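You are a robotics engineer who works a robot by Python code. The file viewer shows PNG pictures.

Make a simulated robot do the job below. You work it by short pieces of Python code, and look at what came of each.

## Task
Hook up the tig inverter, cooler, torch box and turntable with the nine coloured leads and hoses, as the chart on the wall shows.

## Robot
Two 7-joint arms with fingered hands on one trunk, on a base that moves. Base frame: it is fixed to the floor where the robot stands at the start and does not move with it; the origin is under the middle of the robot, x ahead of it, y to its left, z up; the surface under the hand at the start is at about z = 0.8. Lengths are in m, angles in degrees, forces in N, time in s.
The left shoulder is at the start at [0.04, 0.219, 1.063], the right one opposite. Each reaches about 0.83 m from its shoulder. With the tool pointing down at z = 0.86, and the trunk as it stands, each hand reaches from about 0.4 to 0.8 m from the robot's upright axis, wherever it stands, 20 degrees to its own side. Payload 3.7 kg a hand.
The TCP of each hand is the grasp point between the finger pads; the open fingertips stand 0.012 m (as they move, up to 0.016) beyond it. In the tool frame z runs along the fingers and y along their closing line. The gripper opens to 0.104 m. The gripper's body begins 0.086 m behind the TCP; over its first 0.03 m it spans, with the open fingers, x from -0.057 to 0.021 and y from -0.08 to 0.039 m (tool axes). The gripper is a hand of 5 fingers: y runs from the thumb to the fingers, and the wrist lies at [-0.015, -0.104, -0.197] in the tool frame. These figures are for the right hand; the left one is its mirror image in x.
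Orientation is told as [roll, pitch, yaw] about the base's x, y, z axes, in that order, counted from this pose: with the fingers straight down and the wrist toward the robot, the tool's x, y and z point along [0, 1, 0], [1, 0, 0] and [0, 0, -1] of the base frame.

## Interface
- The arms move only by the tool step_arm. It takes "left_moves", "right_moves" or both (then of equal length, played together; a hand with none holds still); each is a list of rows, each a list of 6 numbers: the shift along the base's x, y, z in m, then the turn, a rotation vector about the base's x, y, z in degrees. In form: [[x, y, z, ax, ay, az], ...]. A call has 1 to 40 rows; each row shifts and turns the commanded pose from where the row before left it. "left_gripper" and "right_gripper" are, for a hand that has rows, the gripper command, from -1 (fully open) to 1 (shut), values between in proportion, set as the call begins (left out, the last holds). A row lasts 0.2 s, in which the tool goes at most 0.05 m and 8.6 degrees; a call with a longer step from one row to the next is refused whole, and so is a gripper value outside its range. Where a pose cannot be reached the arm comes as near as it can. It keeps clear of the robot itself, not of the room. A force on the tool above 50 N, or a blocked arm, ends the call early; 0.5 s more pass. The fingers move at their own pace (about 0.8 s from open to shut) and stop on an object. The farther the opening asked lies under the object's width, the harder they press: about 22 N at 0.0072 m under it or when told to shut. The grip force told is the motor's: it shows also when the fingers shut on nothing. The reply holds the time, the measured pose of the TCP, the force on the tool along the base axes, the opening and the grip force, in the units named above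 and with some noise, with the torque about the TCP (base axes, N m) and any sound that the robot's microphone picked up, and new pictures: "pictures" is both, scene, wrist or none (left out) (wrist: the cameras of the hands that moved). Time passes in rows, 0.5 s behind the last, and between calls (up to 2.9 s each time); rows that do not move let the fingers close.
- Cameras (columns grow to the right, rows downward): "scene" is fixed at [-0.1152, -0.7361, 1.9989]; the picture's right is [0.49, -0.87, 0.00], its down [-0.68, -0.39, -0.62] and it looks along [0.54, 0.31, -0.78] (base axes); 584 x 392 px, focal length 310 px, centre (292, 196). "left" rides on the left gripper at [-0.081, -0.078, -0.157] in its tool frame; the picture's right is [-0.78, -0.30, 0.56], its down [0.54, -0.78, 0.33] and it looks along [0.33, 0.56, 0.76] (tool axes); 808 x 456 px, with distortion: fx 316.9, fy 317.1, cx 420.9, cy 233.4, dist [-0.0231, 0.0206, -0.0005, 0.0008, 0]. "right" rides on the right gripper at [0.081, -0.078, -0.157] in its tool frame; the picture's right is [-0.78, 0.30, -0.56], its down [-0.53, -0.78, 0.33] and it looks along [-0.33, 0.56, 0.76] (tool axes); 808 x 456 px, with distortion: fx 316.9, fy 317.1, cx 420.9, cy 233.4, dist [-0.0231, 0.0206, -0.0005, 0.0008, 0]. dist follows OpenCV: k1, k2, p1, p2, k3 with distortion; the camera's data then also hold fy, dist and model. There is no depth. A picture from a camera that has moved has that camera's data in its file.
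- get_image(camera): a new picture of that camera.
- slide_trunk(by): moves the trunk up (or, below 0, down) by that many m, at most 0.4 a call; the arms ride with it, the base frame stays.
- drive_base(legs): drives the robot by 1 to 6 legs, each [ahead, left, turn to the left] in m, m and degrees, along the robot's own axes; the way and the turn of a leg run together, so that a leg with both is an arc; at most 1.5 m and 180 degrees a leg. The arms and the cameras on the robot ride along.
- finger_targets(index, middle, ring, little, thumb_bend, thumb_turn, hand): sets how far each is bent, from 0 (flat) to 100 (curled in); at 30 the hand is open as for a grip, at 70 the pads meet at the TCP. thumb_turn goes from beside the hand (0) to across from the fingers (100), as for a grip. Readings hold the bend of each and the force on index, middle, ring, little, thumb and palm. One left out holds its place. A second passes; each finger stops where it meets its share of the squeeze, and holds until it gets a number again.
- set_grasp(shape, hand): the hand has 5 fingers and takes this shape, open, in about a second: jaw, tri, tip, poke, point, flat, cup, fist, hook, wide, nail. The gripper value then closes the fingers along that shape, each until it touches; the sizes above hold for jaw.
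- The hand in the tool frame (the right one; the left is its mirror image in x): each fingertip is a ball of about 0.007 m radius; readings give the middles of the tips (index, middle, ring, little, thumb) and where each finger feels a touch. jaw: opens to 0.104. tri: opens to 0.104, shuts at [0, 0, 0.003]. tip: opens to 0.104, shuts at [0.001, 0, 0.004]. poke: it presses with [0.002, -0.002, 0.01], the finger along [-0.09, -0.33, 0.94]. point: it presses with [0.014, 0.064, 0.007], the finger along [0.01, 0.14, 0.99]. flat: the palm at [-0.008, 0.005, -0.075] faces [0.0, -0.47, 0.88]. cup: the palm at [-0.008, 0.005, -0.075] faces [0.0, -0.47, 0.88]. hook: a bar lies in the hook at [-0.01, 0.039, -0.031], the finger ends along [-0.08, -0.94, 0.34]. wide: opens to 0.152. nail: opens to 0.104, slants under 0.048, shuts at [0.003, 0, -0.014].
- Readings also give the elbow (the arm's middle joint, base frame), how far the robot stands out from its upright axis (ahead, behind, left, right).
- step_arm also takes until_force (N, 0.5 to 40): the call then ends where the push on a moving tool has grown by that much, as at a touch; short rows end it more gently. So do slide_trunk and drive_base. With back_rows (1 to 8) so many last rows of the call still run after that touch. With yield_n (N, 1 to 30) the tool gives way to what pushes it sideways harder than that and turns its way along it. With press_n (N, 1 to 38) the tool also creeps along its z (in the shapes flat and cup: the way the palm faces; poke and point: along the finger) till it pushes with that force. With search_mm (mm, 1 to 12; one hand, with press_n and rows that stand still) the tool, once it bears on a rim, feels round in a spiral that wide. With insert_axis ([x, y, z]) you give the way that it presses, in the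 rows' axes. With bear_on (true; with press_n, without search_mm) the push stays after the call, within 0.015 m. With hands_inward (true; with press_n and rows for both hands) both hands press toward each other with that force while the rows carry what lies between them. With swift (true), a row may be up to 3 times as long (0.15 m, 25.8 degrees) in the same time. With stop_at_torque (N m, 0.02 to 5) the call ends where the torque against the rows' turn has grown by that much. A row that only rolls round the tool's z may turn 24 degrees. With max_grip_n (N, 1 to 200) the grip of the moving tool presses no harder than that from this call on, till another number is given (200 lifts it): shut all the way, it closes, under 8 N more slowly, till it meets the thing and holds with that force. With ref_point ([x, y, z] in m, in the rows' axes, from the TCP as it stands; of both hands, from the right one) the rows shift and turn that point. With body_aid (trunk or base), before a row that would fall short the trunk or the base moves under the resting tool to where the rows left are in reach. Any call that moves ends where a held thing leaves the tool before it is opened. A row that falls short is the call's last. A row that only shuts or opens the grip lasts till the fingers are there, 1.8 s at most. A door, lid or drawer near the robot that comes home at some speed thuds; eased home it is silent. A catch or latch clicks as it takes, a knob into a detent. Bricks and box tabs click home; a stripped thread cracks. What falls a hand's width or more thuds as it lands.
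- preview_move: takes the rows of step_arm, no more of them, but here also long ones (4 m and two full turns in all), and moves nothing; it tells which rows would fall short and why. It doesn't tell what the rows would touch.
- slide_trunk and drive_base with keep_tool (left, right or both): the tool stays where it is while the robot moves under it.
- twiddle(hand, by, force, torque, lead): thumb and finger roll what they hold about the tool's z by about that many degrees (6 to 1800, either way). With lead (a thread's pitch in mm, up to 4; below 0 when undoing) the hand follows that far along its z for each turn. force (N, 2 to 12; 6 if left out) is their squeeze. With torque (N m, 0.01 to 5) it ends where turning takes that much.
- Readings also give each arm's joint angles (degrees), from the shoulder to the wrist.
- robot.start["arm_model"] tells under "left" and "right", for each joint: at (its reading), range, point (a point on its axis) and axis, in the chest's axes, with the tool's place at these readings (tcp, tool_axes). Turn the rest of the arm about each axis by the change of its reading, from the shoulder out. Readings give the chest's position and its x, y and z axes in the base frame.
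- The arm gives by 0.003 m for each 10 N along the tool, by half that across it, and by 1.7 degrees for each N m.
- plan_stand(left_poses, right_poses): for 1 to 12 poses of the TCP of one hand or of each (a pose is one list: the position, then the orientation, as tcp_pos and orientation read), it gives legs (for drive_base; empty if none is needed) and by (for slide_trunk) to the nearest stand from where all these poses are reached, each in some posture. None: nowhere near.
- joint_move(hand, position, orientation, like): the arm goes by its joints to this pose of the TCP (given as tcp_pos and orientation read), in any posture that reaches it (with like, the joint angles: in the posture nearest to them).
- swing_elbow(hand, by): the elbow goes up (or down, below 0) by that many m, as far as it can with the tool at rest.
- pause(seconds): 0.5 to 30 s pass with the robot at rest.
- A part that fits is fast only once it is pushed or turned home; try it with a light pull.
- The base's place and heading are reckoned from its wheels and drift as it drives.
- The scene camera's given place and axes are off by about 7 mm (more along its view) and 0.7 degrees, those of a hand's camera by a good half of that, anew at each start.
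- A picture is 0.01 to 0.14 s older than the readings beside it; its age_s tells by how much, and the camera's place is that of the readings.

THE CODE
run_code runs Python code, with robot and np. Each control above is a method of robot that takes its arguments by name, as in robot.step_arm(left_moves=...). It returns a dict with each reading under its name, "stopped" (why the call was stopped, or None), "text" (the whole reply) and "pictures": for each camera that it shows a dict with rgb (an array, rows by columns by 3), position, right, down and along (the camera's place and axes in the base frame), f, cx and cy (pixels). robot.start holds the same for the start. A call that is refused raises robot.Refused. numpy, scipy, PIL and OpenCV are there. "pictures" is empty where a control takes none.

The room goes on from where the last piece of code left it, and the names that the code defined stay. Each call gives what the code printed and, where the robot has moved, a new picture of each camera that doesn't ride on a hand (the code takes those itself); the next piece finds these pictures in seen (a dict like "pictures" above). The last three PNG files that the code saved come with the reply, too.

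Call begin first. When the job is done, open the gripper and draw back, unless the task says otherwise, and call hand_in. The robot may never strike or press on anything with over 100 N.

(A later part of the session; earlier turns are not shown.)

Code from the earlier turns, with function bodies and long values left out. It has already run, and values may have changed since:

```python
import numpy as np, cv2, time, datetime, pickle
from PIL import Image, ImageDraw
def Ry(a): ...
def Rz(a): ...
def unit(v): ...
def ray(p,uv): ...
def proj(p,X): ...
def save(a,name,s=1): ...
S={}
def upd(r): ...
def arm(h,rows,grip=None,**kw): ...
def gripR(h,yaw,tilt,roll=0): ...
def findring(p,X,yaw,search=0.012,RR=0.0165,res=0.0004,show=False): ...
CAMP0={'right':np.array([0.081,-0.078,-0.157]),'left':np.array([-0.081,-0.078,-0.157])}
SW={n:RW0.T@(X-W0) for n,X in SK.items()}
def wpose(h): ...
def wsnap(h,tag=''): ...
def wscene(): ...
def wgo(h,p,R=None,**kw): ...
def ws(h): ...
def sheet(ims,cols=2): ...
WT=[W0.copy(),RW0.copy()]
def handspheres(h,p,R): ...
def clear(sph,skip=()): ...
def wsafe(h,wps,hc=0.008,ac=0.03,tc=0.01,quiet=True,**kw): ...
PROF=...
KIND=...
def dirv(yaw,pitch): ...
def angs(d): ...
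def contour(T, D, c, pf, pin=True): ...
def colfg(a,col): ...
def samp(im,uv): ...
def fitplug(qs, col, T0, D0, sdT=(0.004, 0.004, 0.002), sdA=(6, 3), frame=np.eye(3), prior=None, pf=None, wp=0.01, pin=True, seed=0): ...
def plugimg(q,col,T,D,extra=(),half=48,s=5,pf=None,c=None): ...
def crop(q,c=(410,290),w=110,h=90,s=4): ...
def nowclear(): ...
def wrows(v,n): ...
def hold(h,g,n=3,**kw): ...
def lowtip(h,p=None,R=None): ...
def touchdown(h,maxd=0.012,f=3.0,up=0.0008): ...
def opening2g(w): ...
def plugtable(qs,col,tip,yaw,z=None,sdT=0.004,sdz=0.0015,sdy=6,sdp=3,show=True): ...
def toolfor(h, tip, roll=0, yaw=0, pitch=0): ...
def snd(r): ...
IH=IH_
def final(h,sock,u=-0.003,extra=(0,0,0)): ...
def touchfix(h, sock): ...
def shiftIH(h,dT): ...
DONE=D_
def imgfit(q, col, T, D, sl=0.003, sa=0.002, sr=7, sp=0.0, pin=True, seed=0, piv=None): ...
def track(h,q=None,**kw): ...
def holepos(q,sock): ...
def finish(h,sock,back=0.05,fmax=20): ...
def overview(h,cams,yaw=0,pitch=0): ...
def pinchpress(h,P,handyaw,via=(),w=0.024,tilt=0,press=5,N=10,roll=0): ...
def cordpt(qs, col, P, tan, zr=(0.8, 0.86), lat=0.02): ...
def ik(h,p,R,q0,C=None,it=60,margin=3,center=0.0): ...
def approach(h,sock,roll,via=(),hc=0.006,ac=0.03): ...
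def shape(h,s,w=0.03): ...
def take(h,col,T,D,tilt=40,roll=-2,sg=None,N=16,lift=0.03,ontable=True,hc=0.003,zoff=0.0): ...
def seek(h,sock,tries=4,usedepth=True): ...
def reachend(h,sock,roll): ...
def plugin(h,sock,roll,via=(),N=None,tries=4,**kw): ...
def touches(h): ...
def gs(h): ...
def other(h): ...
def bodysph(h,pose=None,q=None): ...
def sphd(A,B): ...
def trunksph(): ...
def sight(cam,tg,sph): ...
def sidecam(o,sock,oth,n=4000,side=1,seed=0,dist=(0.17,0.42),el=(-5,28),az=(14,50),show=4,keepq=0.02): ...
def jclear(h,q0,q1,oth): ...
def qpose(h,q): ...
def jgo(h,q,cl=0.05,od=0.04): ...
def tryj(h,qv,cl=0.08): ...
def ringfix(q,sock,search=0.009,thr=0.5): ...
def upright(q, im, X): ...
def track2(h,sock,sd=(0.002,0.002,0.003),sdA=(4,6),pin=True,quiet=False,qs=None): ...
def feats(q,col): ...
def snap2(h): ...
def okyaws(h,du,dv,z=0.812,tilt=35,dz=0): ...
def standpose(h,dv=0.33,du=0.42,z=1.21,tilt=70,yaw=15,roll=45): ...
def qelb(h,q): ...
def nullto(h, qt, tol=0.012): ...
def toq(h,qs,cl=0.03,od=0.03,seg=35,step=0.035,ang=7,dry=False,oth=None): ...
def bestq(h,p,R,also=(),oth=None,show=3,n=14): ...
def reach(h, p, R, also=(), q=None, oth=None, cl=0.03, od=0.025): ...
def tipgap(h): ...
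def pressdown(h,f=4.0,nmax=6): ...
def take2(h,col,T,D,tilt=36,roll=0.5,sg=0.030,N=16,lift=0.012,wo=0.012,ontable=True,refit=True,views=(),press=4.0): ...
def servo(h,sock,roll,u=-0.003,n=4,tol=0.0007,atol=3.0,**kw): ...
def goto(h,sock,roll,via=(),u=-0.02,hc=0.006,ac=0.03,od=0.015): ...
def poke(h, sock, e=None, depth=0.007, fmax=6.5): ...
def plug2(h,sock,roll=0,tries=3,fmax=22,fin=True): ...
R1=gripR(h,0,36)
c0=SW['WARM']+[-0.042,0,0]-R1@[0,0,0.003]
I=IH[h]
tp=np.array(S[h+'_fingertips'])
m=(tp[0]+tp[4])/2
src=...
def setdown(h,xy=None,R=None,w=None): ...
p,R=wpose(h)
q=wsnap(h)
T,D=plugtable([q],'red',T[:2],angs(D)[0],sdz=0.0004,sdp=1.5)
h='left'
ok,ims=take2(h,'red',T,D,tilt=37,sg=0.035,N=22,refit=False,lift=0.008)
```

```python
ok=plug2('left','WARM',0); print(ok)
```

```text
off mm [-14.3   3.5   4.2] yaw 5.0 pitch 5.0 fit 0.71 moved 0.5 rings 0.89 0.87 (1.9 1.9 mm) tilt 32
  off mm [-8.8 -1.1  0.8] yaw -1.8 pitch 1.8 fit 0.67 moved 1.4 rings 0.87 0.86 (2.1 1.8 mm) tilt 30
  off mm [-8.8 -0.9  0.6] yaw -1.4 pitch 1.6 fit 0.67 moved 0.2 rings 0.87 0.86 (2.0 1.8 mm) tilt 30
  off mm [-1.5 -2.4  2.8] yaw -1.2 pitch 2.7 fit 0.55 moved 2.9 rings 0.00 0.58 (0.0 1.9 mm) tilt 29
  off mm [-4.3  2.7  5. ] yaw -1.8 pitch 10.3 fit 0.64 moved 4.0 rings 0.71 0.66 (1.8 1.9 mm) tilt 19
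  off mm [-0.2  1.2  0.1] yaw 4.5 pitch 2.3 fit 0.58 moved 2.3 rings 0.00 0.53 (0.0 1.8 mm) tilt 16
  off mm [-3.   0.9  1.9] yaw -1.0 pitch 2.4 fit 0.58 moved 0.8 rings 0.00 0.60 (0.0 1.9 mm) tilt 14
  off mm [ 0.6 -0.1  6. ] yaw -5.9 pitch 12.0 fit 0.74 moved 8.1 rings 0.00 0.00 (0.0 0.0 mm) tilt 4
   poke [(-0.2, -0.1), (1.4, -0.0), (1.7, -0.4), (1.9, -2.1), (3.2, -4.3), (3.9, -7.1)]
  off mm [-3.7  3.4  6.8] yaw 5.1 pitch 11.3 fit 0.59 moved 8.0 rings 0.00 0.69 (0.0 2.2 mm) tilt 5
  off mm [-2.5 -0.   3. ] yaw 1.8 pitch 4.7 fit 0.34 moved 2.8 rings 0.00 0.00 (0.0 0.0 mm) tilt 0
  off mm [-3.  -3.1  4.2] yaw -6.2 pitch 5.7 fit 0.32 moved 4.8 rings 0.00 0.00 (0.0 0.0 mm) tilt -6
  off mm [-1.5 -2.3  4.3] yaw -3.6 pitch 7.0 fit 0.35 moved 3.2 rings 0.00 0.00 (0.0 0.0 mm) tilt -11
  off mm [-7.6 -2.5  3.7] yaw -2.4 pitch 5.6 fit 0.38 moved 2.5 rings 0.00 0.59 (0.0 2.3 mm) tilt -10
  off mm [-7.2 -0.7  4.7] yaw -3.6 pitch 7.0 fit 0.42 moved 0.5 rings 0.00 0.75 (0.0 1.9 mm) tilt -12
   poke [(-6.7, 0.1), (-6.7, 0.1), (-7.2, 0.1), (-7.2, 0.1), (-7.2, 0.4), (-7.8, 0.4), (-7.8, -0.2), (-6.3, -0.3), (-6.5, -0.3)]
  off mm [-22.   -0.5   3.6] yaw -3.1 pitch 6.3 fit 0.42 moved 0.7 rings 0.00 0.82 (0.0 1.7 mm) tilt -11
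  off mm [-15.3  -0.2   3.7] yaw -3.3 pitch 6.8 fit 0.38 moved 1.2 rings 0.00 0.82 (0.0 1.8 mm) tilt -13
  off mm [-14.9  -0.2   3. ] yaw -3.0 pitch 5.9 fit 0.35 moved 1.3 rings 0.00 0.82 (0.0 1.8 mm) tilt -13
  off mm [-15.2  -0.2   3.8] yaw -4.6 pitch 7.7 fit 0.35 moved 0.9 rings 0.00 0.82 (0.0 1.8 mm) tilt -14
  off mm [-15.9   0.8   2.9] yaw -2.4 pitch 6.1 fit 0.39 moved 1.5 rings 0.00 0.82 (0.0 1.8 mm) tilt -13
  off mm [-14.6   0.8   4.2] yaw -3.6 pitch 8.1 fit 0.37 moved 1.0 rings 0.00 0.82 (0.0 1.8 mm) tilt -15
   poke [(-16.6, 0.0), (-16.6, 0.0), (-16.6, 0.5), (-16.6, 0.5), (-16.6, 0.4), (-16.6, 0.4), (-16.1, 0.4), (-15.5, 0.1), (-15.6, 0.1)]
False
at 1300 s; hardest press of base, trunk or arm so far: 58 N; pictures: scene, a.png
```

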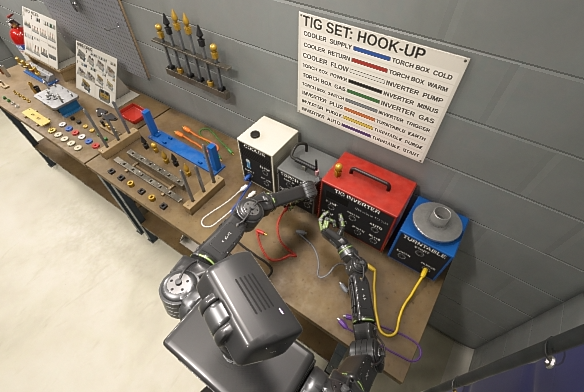

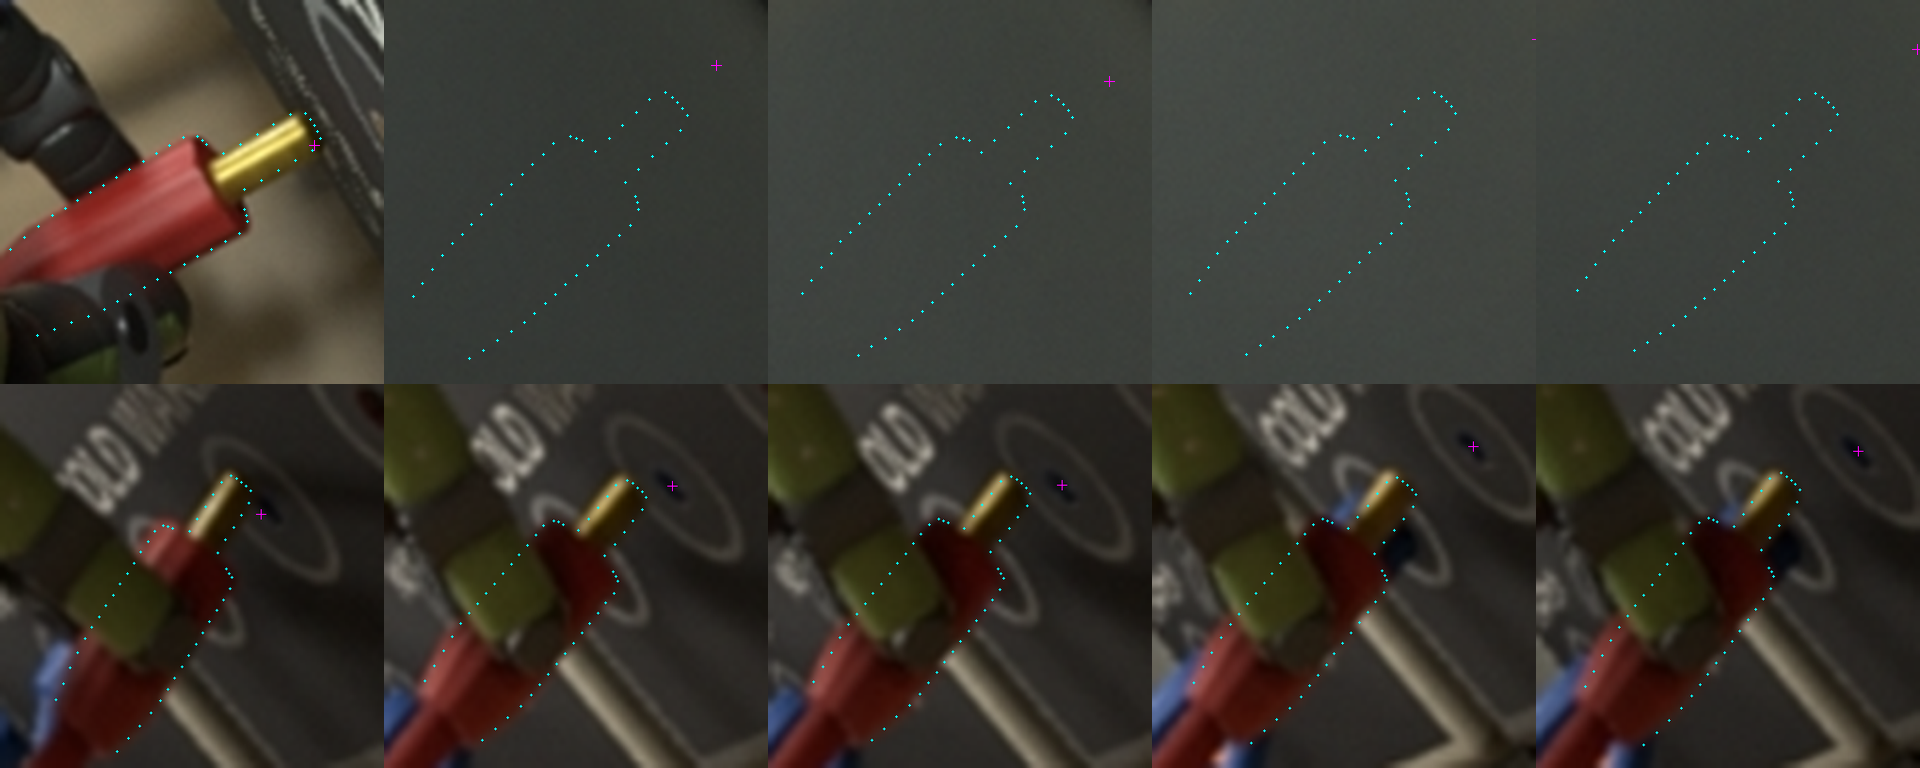

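```python
h='left'; ws(h); gs(h); print(nowclear()); p,R=wpose(h); print('cam',p+R@CAMP0[h], 'other',sphd(bodysph('left'),bodysph('right')))
print([l for l in S['text'].split('\n') if 'hardest' in l or 'stops' in l or 'short' in l or 'heard' in l])
qa,qb=snap2(h); save(sheet([qa['rgb'],qb['rgb']],2),'a.png'); save(crop(wscene(),c=(310,195),w=80,h=60,s=6),'b.png')
print(robot.preview_move(left_moves=wrows([0.003,0,0],2))['text'][:300])
r=arm(h,wrows([-0.005,0,0.001],8)); ws(h); print(nowclear())
```

```text
left w [-0.0634 -0.3038  0.8646] F [-0.3  0.1 -0.7] T [-0.01, -0.01, 0.02] open 0.0094 ff [9.7, 0.0, 0.0, 0.0, 9.7, 0.0] q [81, 13, -113, 32, -108, 85, -74] elb [-0.346 -0.344  1.16 ]
  open 0.0094 motor 9.6 ff [9.7, 0.0, 0.0, 0.0, 9.7, 0.0] tips [[-0.9, 12.9, 4.3], [-0.5, -13.2, 3.5]] touch [(0, [0.0, -4.3, 0.0]), (4, [0.6, 5.3, -0.7])]
{'left': ((0.032, 'fore', 'inv'), (-0.009, 'cam', 'torch')), 'right': ((0.101, 'fore', 'table'), (0.036, 'cam', 'table'))}
cam [ 0.0245 -0.3937  1.0111] other 0.05743423266861117
['hardest press of base, trunk or arm so far: 58 N', 'stops so far: 1']
every row is in reach
left fingertips at the last pose, as now bent (base frame): [[0.605, -0.279, 0.861], [0.6, -0.293, 0.924], [0.584, -0.292, 0.933], [0.572, -0.291, 0.939], [0.6, -0.304, 0.862]]
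left w [-0.1032 -0.3061  0.8726] F [0.4 0.9 0.4] T [0.0, 0.0, -0.01] open 0.0094 ff [9.7, 0.0, 0.1, 0.0, 9.7, 0.0] q [86, 23, -114, 56, -110, 89, -62] elb [-0.354 -0.288  1.184]
{'left': ((0.07, 'fore', 'inv'), (0.001, 'cam', 'torch')), 'right': ((0.102, 'fore', 'table'), (0.036, 'cam', 'table'))}
at 1303 s; hardest press of base, trunk or arm so far: 58 N; pictures: scene, a.png, b.png
```

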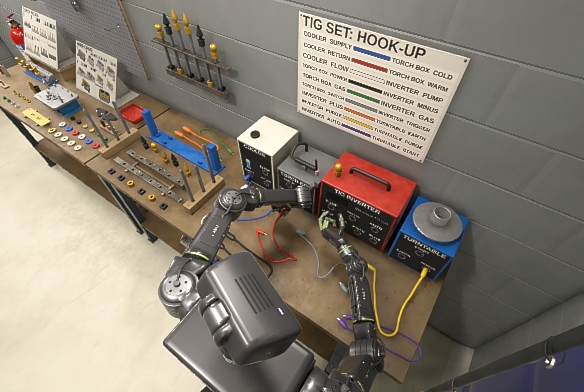

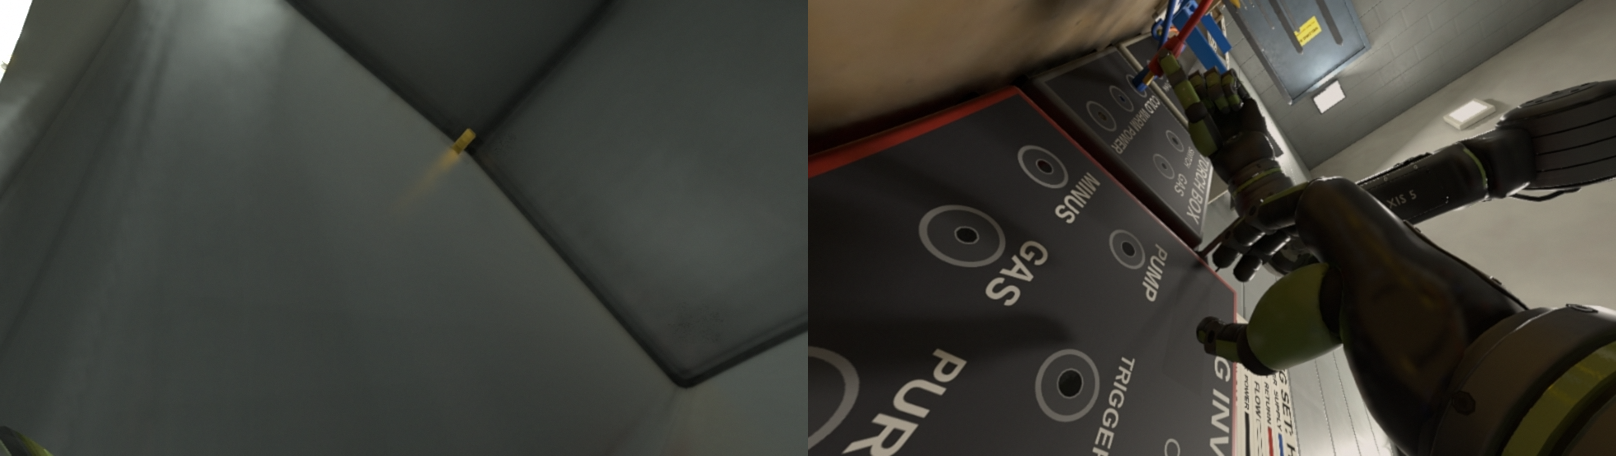

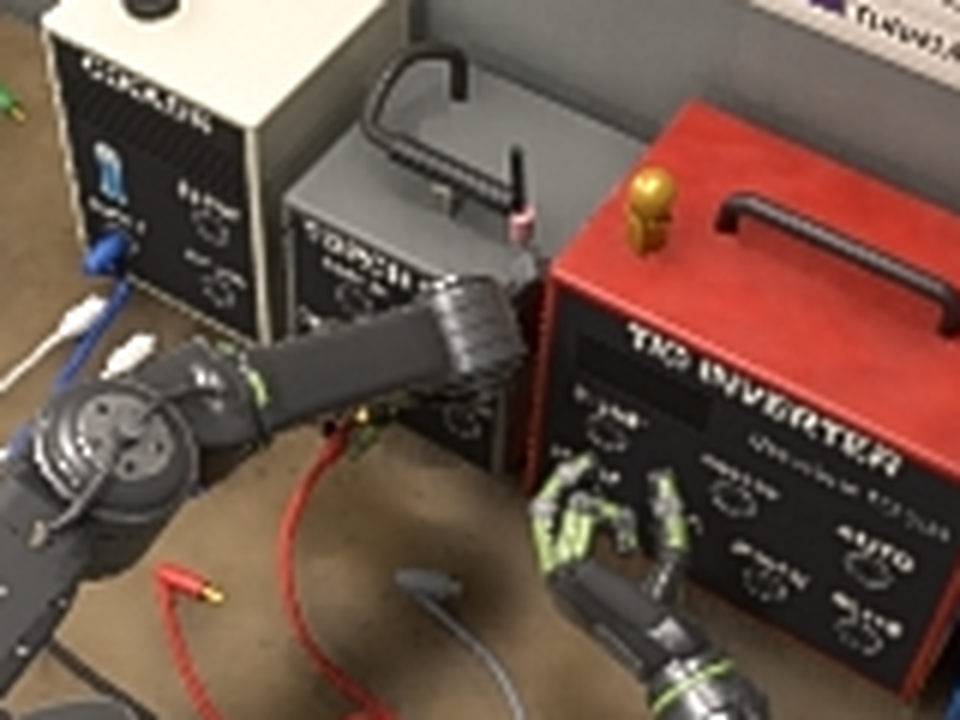

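```python
src='''
RFIX={}
def ringfix(q,sock,search=0.009,thr=0.68):
    key=(q['hand'],sock); old=RFIX.get(key); X0=SW[sock]+(old if old is not None else 0)
    f=findring(q,X0,0,search=search if old is None else 0.004); sc=0; r=unit(SW[sock]-q['position'])
    if f and f['sc']>thr:
        d=f['X']-SW[sock]; d=d-r*(d@r); sc=f['sc']
        if old is None or np.linalg.norm(d-old)<0.0025: RFIX[key]=d if old is None or sc>0.8 else 0.5*(d+old)
    if key not in RFIX:
        ob=[]
        for n in SW:
            if n!=sock and n not in DONE and np.linalg.norm(SW[n]-SW[sock])<0.13:
                g=findring(q,SW[n],0,search=search)
                if g and g['sc']>0.75: rr=unit(SW[n]-q['position']); d=g['X']-SW[n]; ob.append(d-rr*(d@rr))
        d=np.mean(ob,0) if ob else np.zeros(3)
    else: d=RFIX[key]
    q=dict(q); q['position']=q['position']-d
    return q,sc,float(np.linalg.norm(d))
def handtilt(h,R=None):
    R=wpose(h)[1] if R is None else R; return float(np.degrees(np.arcsin(R[0,2])))
def aim(h,sock,roll,u,mint=25,gain=1.0):
    # pose for the tip at u before the hole; the pitch is taken out only as far as the hand's tilt and the room allow
    p,R=wpose(h); pi=angs(R@IH[h]['D'])[1]; lp=PROF[KIND[IH[h]['col']]][0]
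    for pitch in np.arange(pi*(1-gain),pi+25,1.0):
        tp,tR=toolfor(h,SW[sock]+[u,0,0],roll=roll,pitch=pitch)
        if handtilt(h,tR)>=mint and clear(handspheres(h,tp+[lp+0.002-u,0,0],tR))[0]>0.002: break
    return tp,tR,pitch
def servo(h,sock,roll,u=-0.005,n=4,tol=0.0007,atol=4.0,mint=25,**kw):
    for k in range(n+1):
        t=track2(h,sock,**kw); e=t['e']-[u,0,0]; ya,pi=angs(t['D'])
        if t['s']<0.3 or np.linalg.norm(e)>0.03: save(t['im'],'a.png'); raise RuntimeError('lost the plug')
        tp,tR,pw=aim(h,sock,roll,u,mint); turn=abs(ya)>atol or abs(pi-pw)>atol
        if (np.linalg.norm(e[1:])<tol and abs(e[0])<0.002 and not turn) or k==n: break
        if turn and k<n-1:
            tp,tR,pw=aim(h,sock,roll,min(u,-0.007),mint); wsafe(h,[(tp,tR)],step=0.004,ang=3,hc=0.003,ac=0.015)
        else: arm(h,wrows(-e/2*(1 if np.linalg.norm(e[1:])>0.002 else 0.75),2))
    return t
def poke(h,sock,t,depth=0.007,fmax=5.5):
    # from 5 mm off the hole, in; True where the pin went in
    lp=PROF[KIND[IH[h]['col']]][0]; depth=min(depth,lp-0.004); out=[]; e=t['e']; u0=e[0]; p0=wpose(h)[0]; ya,pi=angs(t['D'])
    if np.linalg.norm(e[1:])>0.002: print('   not lined up'); return False,t
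    arm(h,wrows([max(0,-0.0025-u0),-0.5*e[1],-0.5*e[2]],1)); n=0; lev=0; L=float(IH[h]['T']@IH[h]['D']); need=L*np.sin(np.radians(pi))
    for k in range(10):
        u=u0+wpose(h)[0][0]-p0[0]; dz=0
        if u>0.001 and abs(need-lev)>0.0005: dz=float(np.clip(need-lev,-0.002,0.002)); lev+=dz
        r=arm(h,wrows([0.0015 if abs(dz)<0.0015 else 0.001,0,dz],1)+[[0]*6]*2); snd(r); F=np.array(S[h+'_mean force'])@WT[1]; n+=1
        u=u0+wpose(h)[0][0]-p0[0]; out.append((round(float(u*1e3),1),round(float(F[0]),1)))
        if F[0]<-fmax or u>depth+0.001: break
    I0=dict(IH[h]); t2=track2(h,sock,pin=False,sd=(0.003,0.002,0.003),sdA=(4,6)); print('   poke',out,'lever %.1f'%(lev*1e3))
    if t2['e'][0]>0.002 and np.linalg.norm(t2['e'][1:])<0.003: return True,t2
    p=wpose(h)[0]; arm(h,wrows([(p0[0]-p[0]-0.002)/3,0,0],3)); return False,t2
def plug2(h,sock,roll=0,tries=2,fmax=22,fin=True,mint=25):
    ims=[]
    for k in range(tries):
        t=servo(h,sock,roll,mint=mint); ims.append(t['im'])
        if abs(angs(t['D'])[1])>14: print('   pitched too far'); ok=False; break
        ok,t=poke(h,sock,t); ims.append(t['im'])
        if ok: break
    if ok and fin:
        ok,im=finish(h,sock,fmax=fmax); qa,qb=snap2(h); X=SW[sock]+[-0.025,0,0]
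        ims.append(np.vstack([crop(qa,proj(qa,X),64,64,3),upright(qb,crop(qb,proj(qb,X),48,48,4),X)]))
    save(sheet(ims[-5:],min(5,len(ims))),'a.png'); return ok
'''
open('lib16.py','a').write(src); exec(src)
h='left'; p,R=wpose(h); R1=gripR(h,8,30)
wsafe(h,[(np.array([-0.085,-0.31,0.865]),gripR(h,4,12)),(np.array([-0.062,-0.312,0.855]),R1)],step=0.008,ang=4,hc=0.0)
T,D=setdown(h,[-0.056,-0.312],R=gripR(h,8,36)); q=wsnap(h); T,D=plugtable([q],'red',T[:2],angs(D)[0],sdT=0.006,sdy=12,sdz=0.0004,sdp=1.5)
save(sheet([q['rgb'],plugimg(q,'red',T,D,half=56,s=4)],2),'a.png')
```

```text
STOPPED: stopped in row 11 (left hand): the force on the tool changed by as much as was asked; the commanded pose now lies on the row's line, as far along as the tool got
touch True tips low [0.8027 0.8469 0.803 ]
red tip [-0.0191 -0.2909  0.8082] yaw 24.3 pitch 0.2 score 0.77
at 1314 s; hardest press of base, trunk or arm so far: 58 N; pictures: scene, a.png
```

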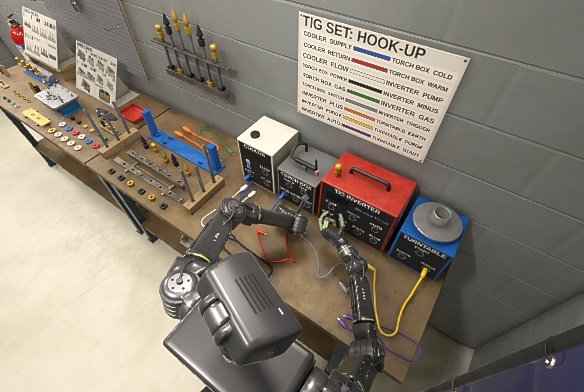

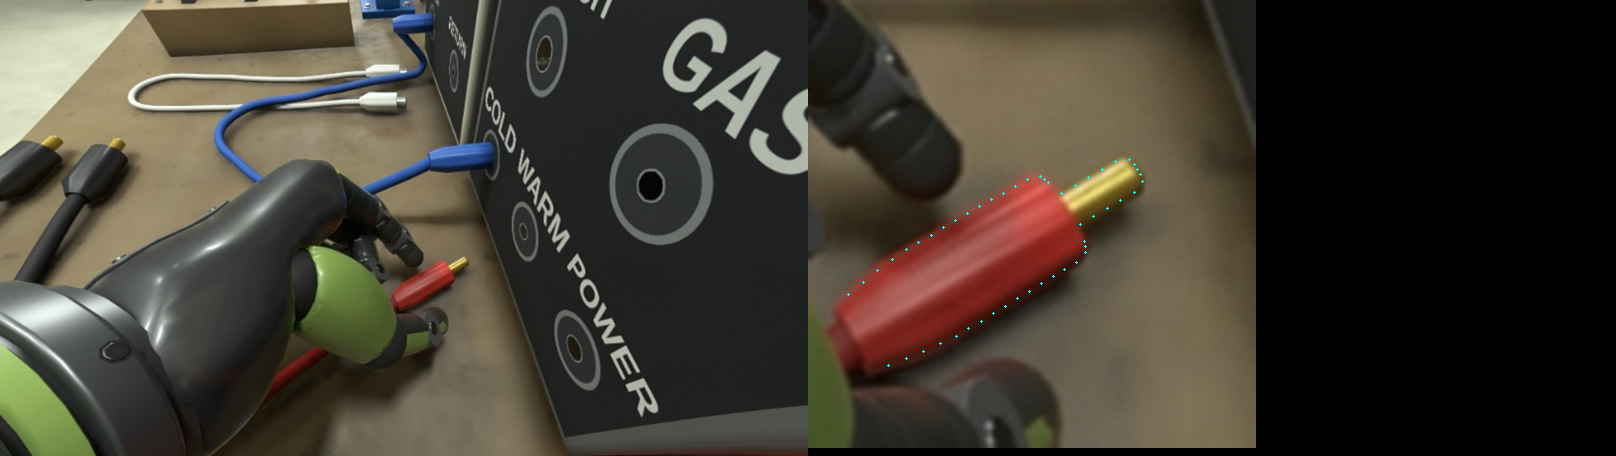

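```python
h='left'
ok,ims=take2(h,'red',T,D,tilt=42,sg=0.036,N=22,refit=False,lift=0.008); print(ok)
if ok:
    t=goto(h,'WARM',0,u=-0.012); ok=plug2(h,'WARM',0,tries=1,fin=False); print(ok); gs(h)
```

```text
centring 1.1 mm, s 38.3, fit 0.75
STOPPED: stopped in row 8 (left hand): the force on the tool changed by as much as was asked; the commanded pose now lies on the row's line, as far along as the tool got
touch True tips low [0.8005 0.8337 0.8026]
   pressed 5.4 N [1.5, 0.0, 0.0, 0.0, 4.5, 0.1] [0.8004 0.8024]
  open 0.0107 motor 21.6 ff [23.0, 0.1, 0.0, 0.1, 22.3, 0.1] tips [[-0.9, 11.0, 2.8], [-2.2, -12.8, 3.7]] touch [(0, [0.3, -2.7, 0.6]), (4, [1.7, 3.9, 0.5])]
   gap 23.9 mm F [-0.18, -1.09, 4.98]
  open 0.0117 motor 10.3 ff [9.3, 0.0, 0.0, 0.0, 9.2, 0.1] tips [[-0.9, 11.0, 2.8], [0.1, -13.1, 3.3]] touch [(0, [-0.1, -4.0, -0.4]), (4, [-0.2, 4.0, 0.3])]
inhand [-0.0265 -0.002   0.0286] tilt 41.3 skew -1.8 moved mm [ 0.1 -1.2  0.7] score 0.59 gaps [12.2 43.3 12.3] s [36.6 84.4 36.3] | world tip [-0.0166 -0.2906  0.8141] yaw 22.4 pitch 0.6
True
   end posture [81, 25, -119, 64, -141, 70, -8] err 0.000 margin 20 clear (0.032, 'thumb', 'torch') (0.108, 'fore', 'torch') other 0.044
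  off mm [-17.1   1.3   2.6] yaw 2.8 pitch 3.5 fit 0.72 moved 4.3 rings 0.90 0.87 (2.5 2.1 mm) tilt 38
   end clearance (0.029, 'thumb', 'torch')
  off mm [-17.1   1.2   2.5] yaw 2.8 pitch 3.5 fit 0.71 moved 0.1 rings 0.96 0.89 (2.6 2.1 mm) tilt 38
  off mm [-5.5  1.4  0. ] yaw 7.6 pitch -0.4 fit 0.65 moved 2.3 rings 0.76 0.72 (2.9 2.1 mm) tilt 42
  off mm [-7.1  1.4  0.7] yaw -1.1 pitch 3.7 fit 0.69 moved 2.1 rings 0.80 0.86 (1.2 2.2 mm) tilt 38
  off mm [-5.4 -1.1 -1.3] yaw -2.5 pitch 3.0 fit 0.69 moved 1.3 rings 0.76 0.69 (1.5 2.2 mm) tilt 38
  off mm [-4.6  0.7  2.7] yaw -0.7 pitch 5.4 fit 0.62 moved 1.9 rings 0.00 0.68 (1.5 2.2 mm) tilt 36
   not lined up
False
  open 0.0120 motor 9.9 ff [9.1, 0.0, 0.1, 0.0, 9.0, 0.0] tips [[-1.2, 12.3, 3.1], [-1.2, -14.6, 3.2]] touch [(0, [-0.2, -5.4, -0.5]), (4, [0.4, 5.6, -0.2])]
at 1333 s; hardest press of base, trunk or arm so far: 58 N; pictures: scene, a.png
```

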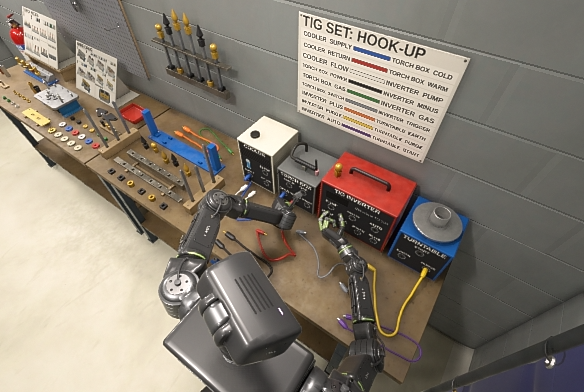

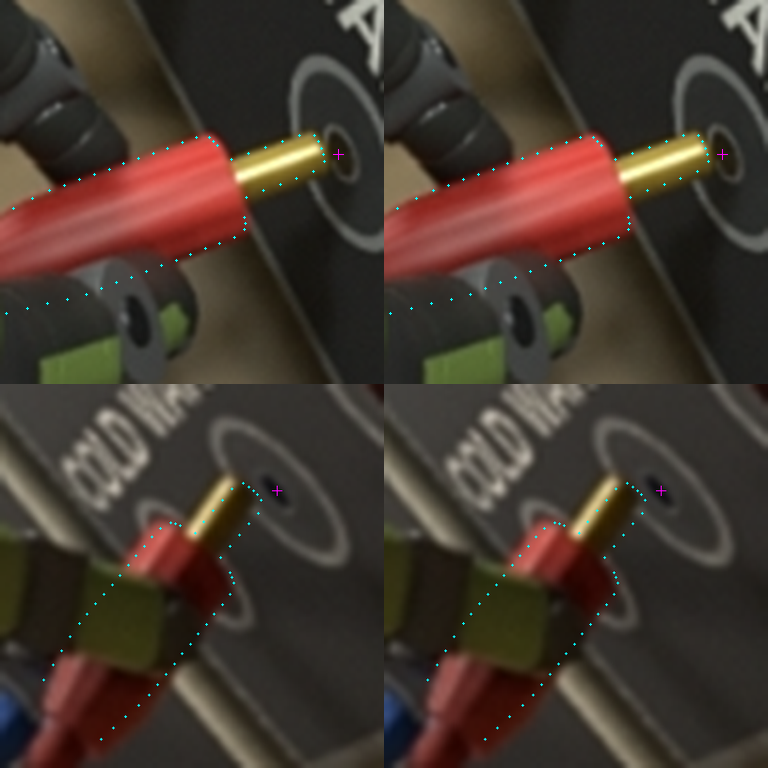

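```python
src='''
def ringpix(q,sock,d0=(0,0),rad=6.0,RR=0.0147):
    # where the ring lies in the picture, against its projection; parts of it may be hidden
    a=np.linspace(0,2*np.pi,64,endpoint=False); C=SW[sock]
    uv=proj(q,C+RR*np.c_[0*a,np.cos(a),np.sin(a)]); H,W=q['rgb'].shape[:2]
    if uv.min()<2 or uv[:,0].max()>W-3 or uv[:,1].max()>H-3: return None
    t=np.roll(uv,-1,0)-np.roll(uv,1,0); w=np.linalg.norm(t,axis=1); t/=w[:,None]; n=np.c_[t[:,1],-t[:,0]]; w=np.sqrt(w/w.mean())
    uo=proj(q,C+(RR+0.0017)*np.c_[0*a,np.cos(a),np.sin(a)]); off=np.clip(np.abs(((uo-uv)*n).sum(1))+0.9,1.6,4.5)[:,None]
    g=np.log(q['rgb'].astype(np.float32).min(2)+12); d=np.array(d0,float)
    for r,st in((rad,0.5),(0.6,0.1)):
        ax=np.arange(-r,r+1e-6,st); G=np.stack(np.meshgrid(ax,ax),-1).reshape(-1,1,2)+d
        c=samp(g,uv+G); i=samp(g,uv+n*off+G); o=samp(g,uv-n*off+G)
        rd=c-0.5*(i+o)-0.35*np.abs(i-o); s=(np.tanh(np.maximum(rd,-0.03)/0.45)*w).mean(1); k=s.argmax(); d=G[k,0]
    return d,float((np.clip(rd[k]/0.1,0,1)*w).mean()/w.mean()),float(s[k])
RFIX={}
def ringfix(q,sock,search=0.009,thr=0.5):
    key=(q['hand'],sock); L=np.linalg.norm(SW[sock]-q['position']); old=RFIX.get(key); c=proj(q,SW[sock])
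    d0=(0,0) if old is None else proj(q,SW[sock]+old)-c
    f=ringpix(q,sock,d0,rad=max(3,(search if old is None else 0.004)*q['f']/L)); sc=0
    if f and f[1]>thr: d=ray(q,c+f[0])*L-(SW[sock]-q['position']); sc=f[1]; RFIX[key]=d if old is None else 0.5*(d+old)
    else:
        ob=[]
        for n in SW:
            if n!=sock and n not in DONE and np.linalg.norm(SW[n]-SW[sock])<0.12:
                Ln=np.linalg.norm(SW[n]-q['position']); g=ringpix(q,n,rad=max(3,0.006*q['f']/Ln))
                if g and g[1]>0.75: ob.append(ray(q,proj(q,SW[n])+g[0])*Ln-(SW[n]-q['position']))
        d=np.mean(ob,0) if ob else (old if old is not None else np.zeros(3)); sc=-len(ob)
    q=dict(q); q['position']=q['position']-d
    return q,sc,float(np.linalg.norm(d))
'''
open('lib16.py','a').write(src); exec(src)
ims=[]
for k in range(4):
    t=track2('left','WARM',sd=(0.001,0.001,0.0015),sdA=(3,3)); ims.append(t['im'])
save(sheet(ims,4),'a.png')
for q in t['qs']: print([(n,np.round(f[0],1).tolist(),round(f[1],2)) for n in ('WARM','POWER','TGAS','SWITCH','MINUS') for f in [ringpix(q,n)] if f])
```

```text
off mm [-4.4  2.4  5.9] yaw 1.0 pitch 11.8 fit 0.62 moved 3.6 rings 0.92 0.91 (2.3 2.2 mm) tilt 29
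  off mm [-4.4  2.5  5.8] yaw 1.0 pitch 11.6 fit 0.62 moved 0.2 rings 0.92 0.91 (2.2 2.2 mm) tilt 30
  off mm [-5.1  2.2  5.8] yaw 1.0 pitch 11.5 fit 0.61 moved 0.8 rings 0.92 0.91 (2.2 2.3 mm) tilt 30
  off mm [-4.9  2.1  5.9] yaw 0.9 pitch 11.7 fit 0.62 moved 0.2 rings 0.92 0.91 (2.2 2.2 mm) tilt 30
[('WARM', [-0.0, -0.2], 0.92), ('POWER', [0.2, -0.3], 1.0), ('TGAS', [-0.6, 0.3], 1.0), ('SWITCH', [0.1, 0.9], 1.0)]
[('WARM', [-0.0, -0.0], 0.91), ('POWER', [0.1, 0.2], 1.0), ('TGAS', [0.1, 0.1], 1.0), ('SWITCH', [-0.0, 0.1], 1.0), ('MINUS', [0.2, 0.3], 1.0)]
at 1336 s; hardest press of base, trunk or arm so far: 58 N; pictures: scene, a.png
```

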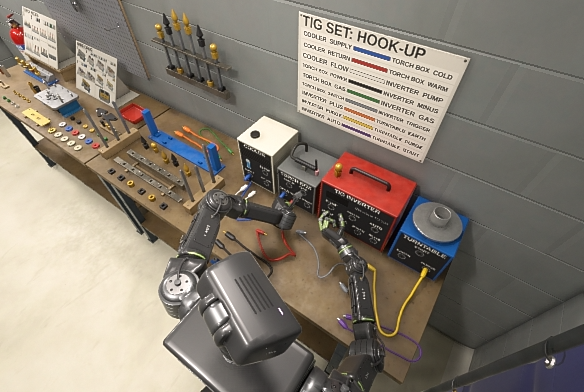

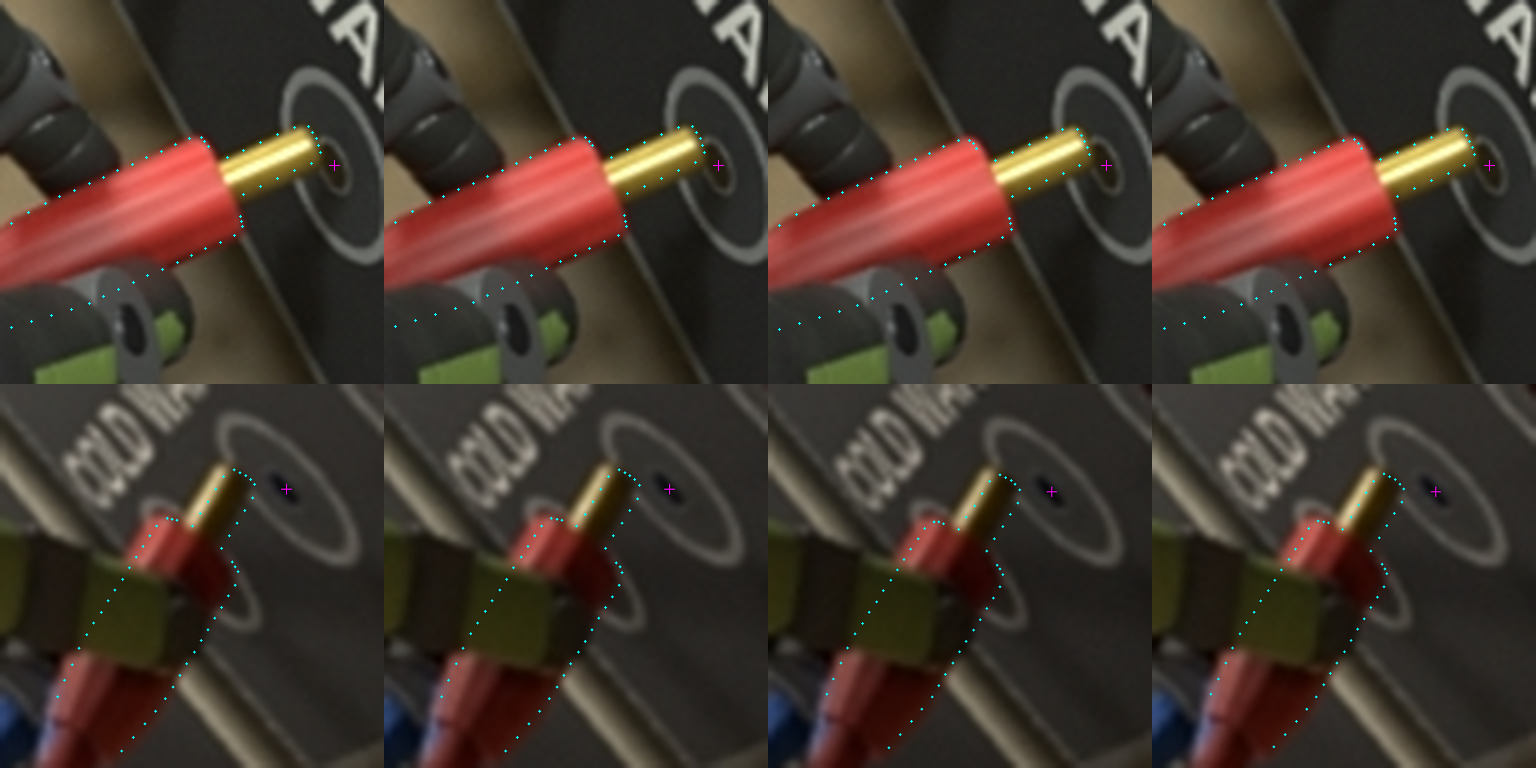

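```python
src='''
def colsoft(a,col):
    R,G,B=a[...,0],a[...,1],a[...,2]; s=R+G+B+15; r,g,b=R/s,G/s,B/s; L=s/3
    def ramp(x,a,b): return np.clip((x-a)/(b-a),0,1)
    if col=='red': return ramp(r-g,0.06,0.16)
    if col=='brass': return np.maximum(ramp(r-b,0.09,0.2),ramp(L,95,140))
    if col=='steel': return ramp(L,60,110)
    return np.clip(colfg(a,col)*2,0,1)
def escore(q,T,D,col,pin=True,e=0.7):
    if 'EF' not in q or q['EF'][0]!=col:
        a=q['rgb'].astype(np.float32); g=q.get('gain',1.0)
        q['EF']=(col,np.sqrt(a+8),colsoft(a*(g if col not in('white','grey','black') else 1),col),colsoft(a,'steel' if KIND[col]=='signal' else 'brass'))
    _,rgb,fg,fp=q['EF']; P,N,K=contour(T,D,q['position'],PROF[KIND[col]],pin); px1=np.linalg.norm(T.mean(0)-q['position'])/q['f']
    def at(im,d): return samp(im,proj(q,(P+N*d*px1).reshape(-1,3)).reshape(P.shape[:2]+(2,)))
    g=np.linalg.norm(at(rgb,-e)-at(rgb,e),axis=-1); g=g/(g+3.0)
    fi=np.where(K==1,at(fg,-1.3),at(fp,-1.1)); fo=np.where(K==1,at(fg,2.0),at(fp,1.8))
    w=np.where(K==1,1.0,1.6); return (g*(0.15+fi*(1-0.7*fo))*w).mean(1)
def refine(qs,col,T,D,pin=True,sd=0.0012,sa=2.5,seed=0):
    pf=PROF[KIND[col]]; rng=np.random.default_rng(seed); sm=pf[0]; M0=T-D*sm; y0,p0=angs(D); sd0=np.r_[[sd]*3,sa,sa]; mu=np.zeros(5); C=np.diag(sd0**2)
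    def un(X):
        Dn=dirv(y0+X[:,3],p0+X[:,4]); return M0+X[:,:3]+Dn*sm,Dn
    for it in range(9):
        X=rng.multivariate_normal(mu,C,800 if it<2 else 300); Tn,Dn=un(X)
        s0=np.mean([escore(q,Tn,Dn,col,pin) for q in qs],0); s=s0-0.002*((X/sd0)**2).sum(1)
        i=np.argsort(-s)[:30]; mu=X[i].mean(0); C=np.cov(X[i].T)*1.7+np.diag((sd0*0.02)**2)
    Tn,Dn=un(mu[None]); return Tn[0],Dn[0],float(s0[i].mean())
'''
open('lib16.py','a').write(src); exec(src)
qa,qb=t['qs']; T1,D1,s=refine([qa,qb],'red',t['T'],t['D']); print((T1-SW['WARM'])*1e3,angs(D1),s)
save(sheet([plugimg(q,'red',T,D,extra=[SW['WARM']],half=hf,s=sc) for q,hf,sc in((qb,25,18),(qa,45,10)) for T,D in((t['T'],t['D']),(T1,D1))],2),'a.png',0.8)
```

```text
[-5.1647  1.3983  7.6196] (np.float64(-0.08625420931948058), np.float64(13.385205637261613)) 0.48401786400213714
at 1336 s; hardest press of base, trunk or arm so far: 58 N; pictures: a.png
```

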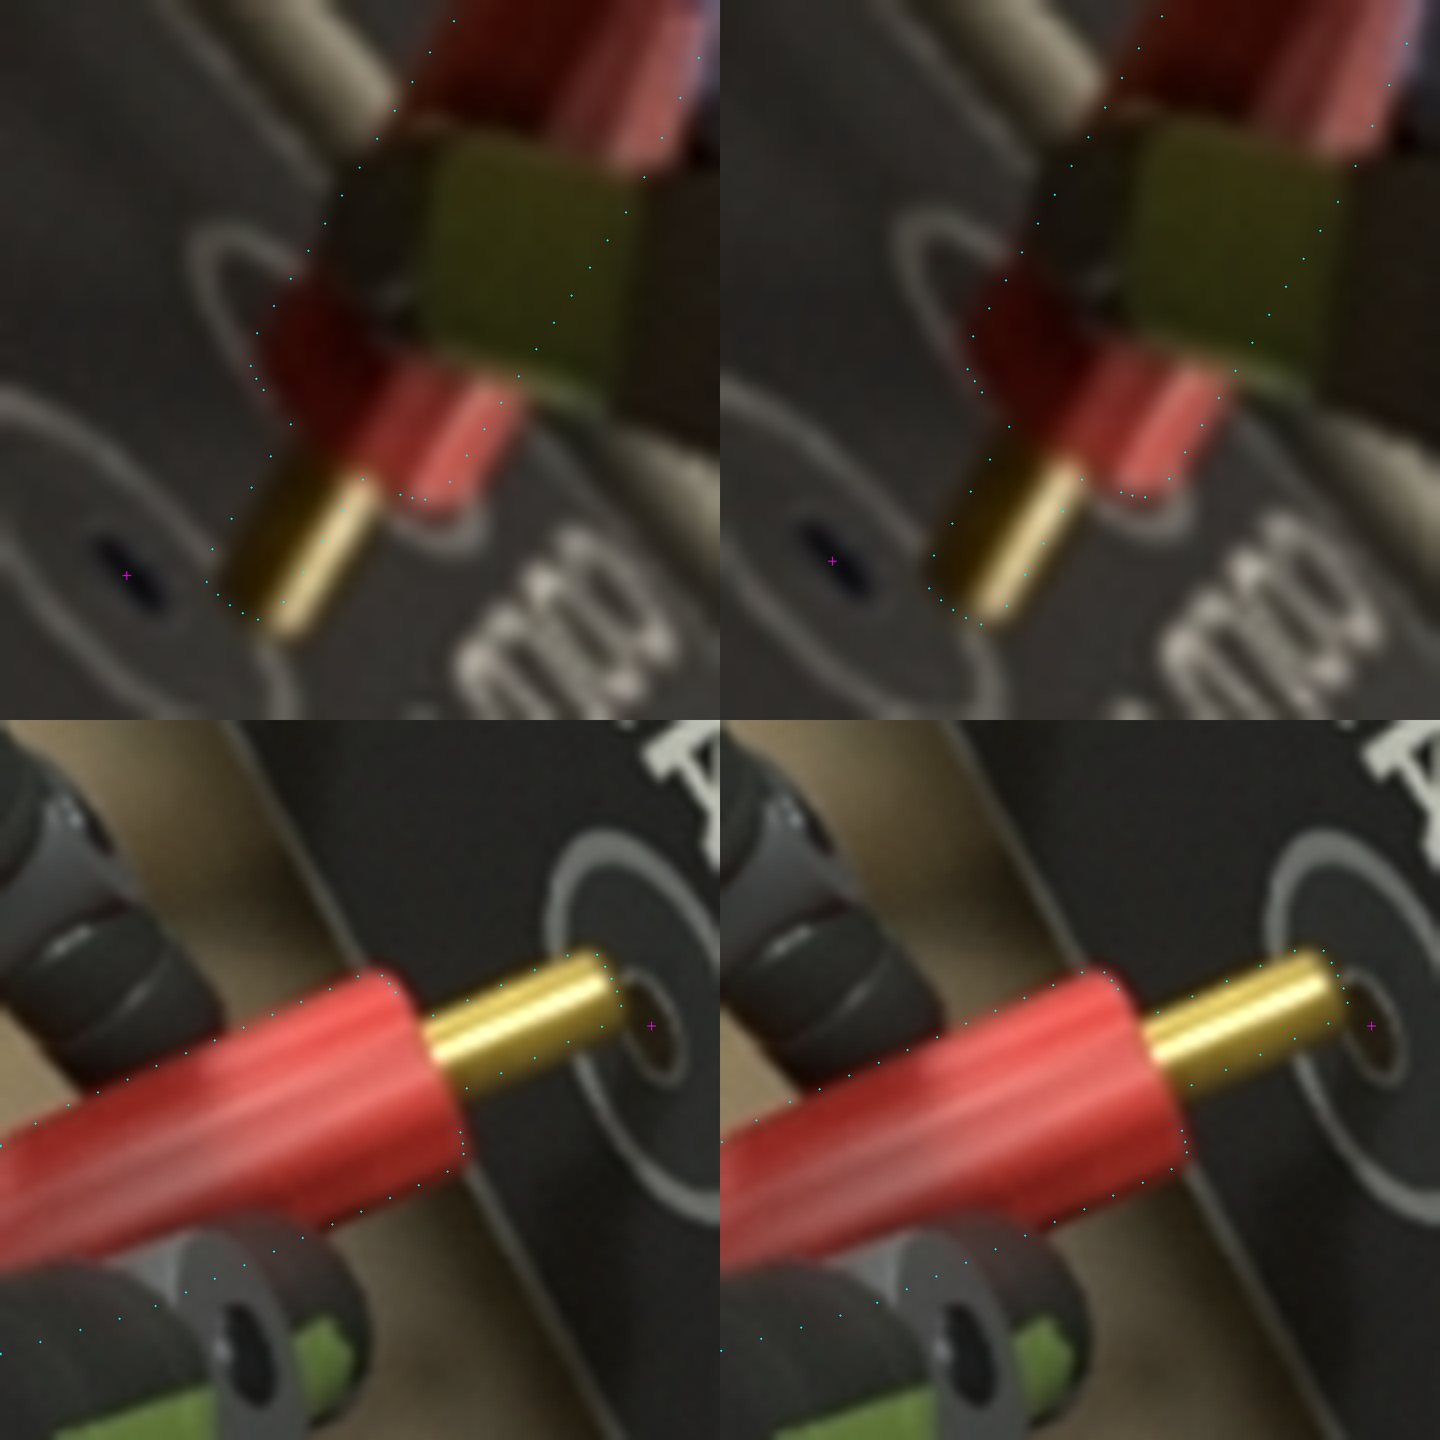

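```python
src='''
def track2(h,sock,sd=(0.002,0.002,0.003),sdA=(4,6),pin=True,quiet=False,qs=None):
    qa,qb=qs or snap2(h); I=IH[h]; col=I['col']; p,R=qa['wtcp']
    qa,sa,da=ringfix(qa,sock,0.006); qb,sb,db=ringfix(qb,sock,0.012)
    T0=p+R@I['T']; D0=R@I['D']
    T,D,s=fitplug([qa,qb],col,T0,D0,sdT=sd,sdA=sdA,wp=0.003,pin=pin)
    T,D,s2=refine([qa,qb],col,T,D,pin)
    I['T']=R.T@(T-p); I['D']=R.T@D; e=T-SW[sock]
    if not quiet: print('  off mm',(e*1e3).round(1),'yaw %.1f pitch %.1f'%angs(D),'fit %.2f %.2f moved %.1f rings %.2f %.2f (%.1f %.1f mm) tilt %.0f/%.0f'%(s,s2,np.linalg.norm(T-T0)*1e3,sa,sb,da*1e3,db*1e3,np.degrees(np.arctan2(I['D'][2],abs(I['D'][0]))),handtilt(h)))
    hb=int(np.clip(0.036*317/np.linalg.norm(T-qb['position'])*1.15,24,48)); sc=384//(2*hb)+1
    ib=np.array(Image.fromarray(upright(qb,plugimg(qb,col,T,D,extra=[SW[sock]],half=hb,s=sc),T)).resize((384,384),Image.LANCZOS))
    return dict(T=T,D=D,e=e,s=s,rings=(sa,sb),im=np.vstack([plugimg(qa,col,T,D,extra=[SW[sock]],half=48,s=4),ib]),qs=(qa,qb))
def reltip(h,d,rv=(0,0,0),n=2):
    # shift the held plug's tip by d and turn about it by rv (bench axes, degrees)
    p,R=wpose(h); rv=np.array(rv,float); n=max(n,int(np.ceil(np.linalg.norm(rv)/3)),int(np.ceil(np.linalg.norm(d)/0.004)))
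    return arm(h,[list(WT[1]@np.array(d)/n)+list(WT[1]@rv/n)]*n,ref_point=[float(a) for a in WT[1]@(R@IH[h]['T'])])
def servo(h,sock,roll=0,u=-0.005,n=5,tol=0.0007,atol=4.0,mint=26,turns=1,**kw):
    lp=PROF[KIND[IH[h]['col']]][0]
    for k in range(n+1):
        t=track2(h,sock,**kw); e=t['e']-[u,0,0]; ya,pi=angs(t['D'])
        if t['s']<0.3 or np.linalg.norm(e)>0.03: save(t['im'],'a.png'); raise RuntimeError('lost the plug')
        p,R=wpose(h); dp=0
        if turns>0:
            for dp in np.linspace(pi,min(pi,0),8):
                R1=Ry(dp)@Rz(-ya)@R; p1=SW[sock]+[lp+0.002,0,0]-R1@IH[h]['T']
                if handtilt(h,R1)>=mint and clear(handspheres(h,p1,R1))[0]>0.002: break
        turn=turns>0 and (abs(ya)>atol or abs(dp)>atol)
        if (np.linalg.norm(e[1:])<tol and abs(e[0])<0.0015 and not turn) or k==n: break
        if turn: reltip(h,-e+[-0.002,0,0],[0,dp,-ya]); turns-=1
        else: reltip(h,-e*[1,0,0]-e*[0,1,1]*(1 if np.linalg.norm(e[1:])>0.002 else 0.8))
    return t
'''
open('lib16.py','a').write(src); exec(src)
ok=plug2('left','WARM',0,tries=1,fin=False,mint=33); print(ok); gs('left')
```

```text
off mm [-4.9  1.6  7.7] yaw 0.3 pitch 13.3 fit 0.62 0.49 moved 1.8 rings 0.92 0.91 (2.2 2.2 mm) tilt 28/41
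  off mm [-7.  -1.2  1.1] yaw -1.6 pitch 7.7 fit 0.66 0.49 moved 1.6 rings 1.00 0.93 (1.9 2.3 mm) tilt 26/34
  off mm [-5.1 -0.3  0.2] yaw -0.9 pitch 7.4 fit 0.66 0.48 moved 2.0 rings 0.92 0.93 (2.9 2.2 mm) tilt 26/34
  off mm [ 9.3 -0.   0.2] yaw -3.9 pitch 2.4 fit 0.72 0.36 moved 4.3 rings 0.98 0.83 (2.4 2.2 mm) tilt 31/34
   poke [(-3.2, -0.1), (-1.9, 0.3), (0.3, 0.2), (1.7, -0.5), (1.6, -1.3), (2.8, -2.1), (4.0, -4.2), (4.4, -5.2), (7.0, -4.1), (8.6, -4.5)] lever 4.0
True
  open 0.0102 motor 22.3 ff [19.9, 0.1, 0.1, 0.1, 19.9, 0.1] tips [[-0.6, 11.7, 4.6], [-1.2, -11.5, 3.4]] touch [(0, [-0.7, -3.4, -0.9]), (4, [-0.1, 4.5, -1.1])]
at 1348 s; hardest press of base, trunk or arm so far: 58 N; pictures: scene, a.png
```

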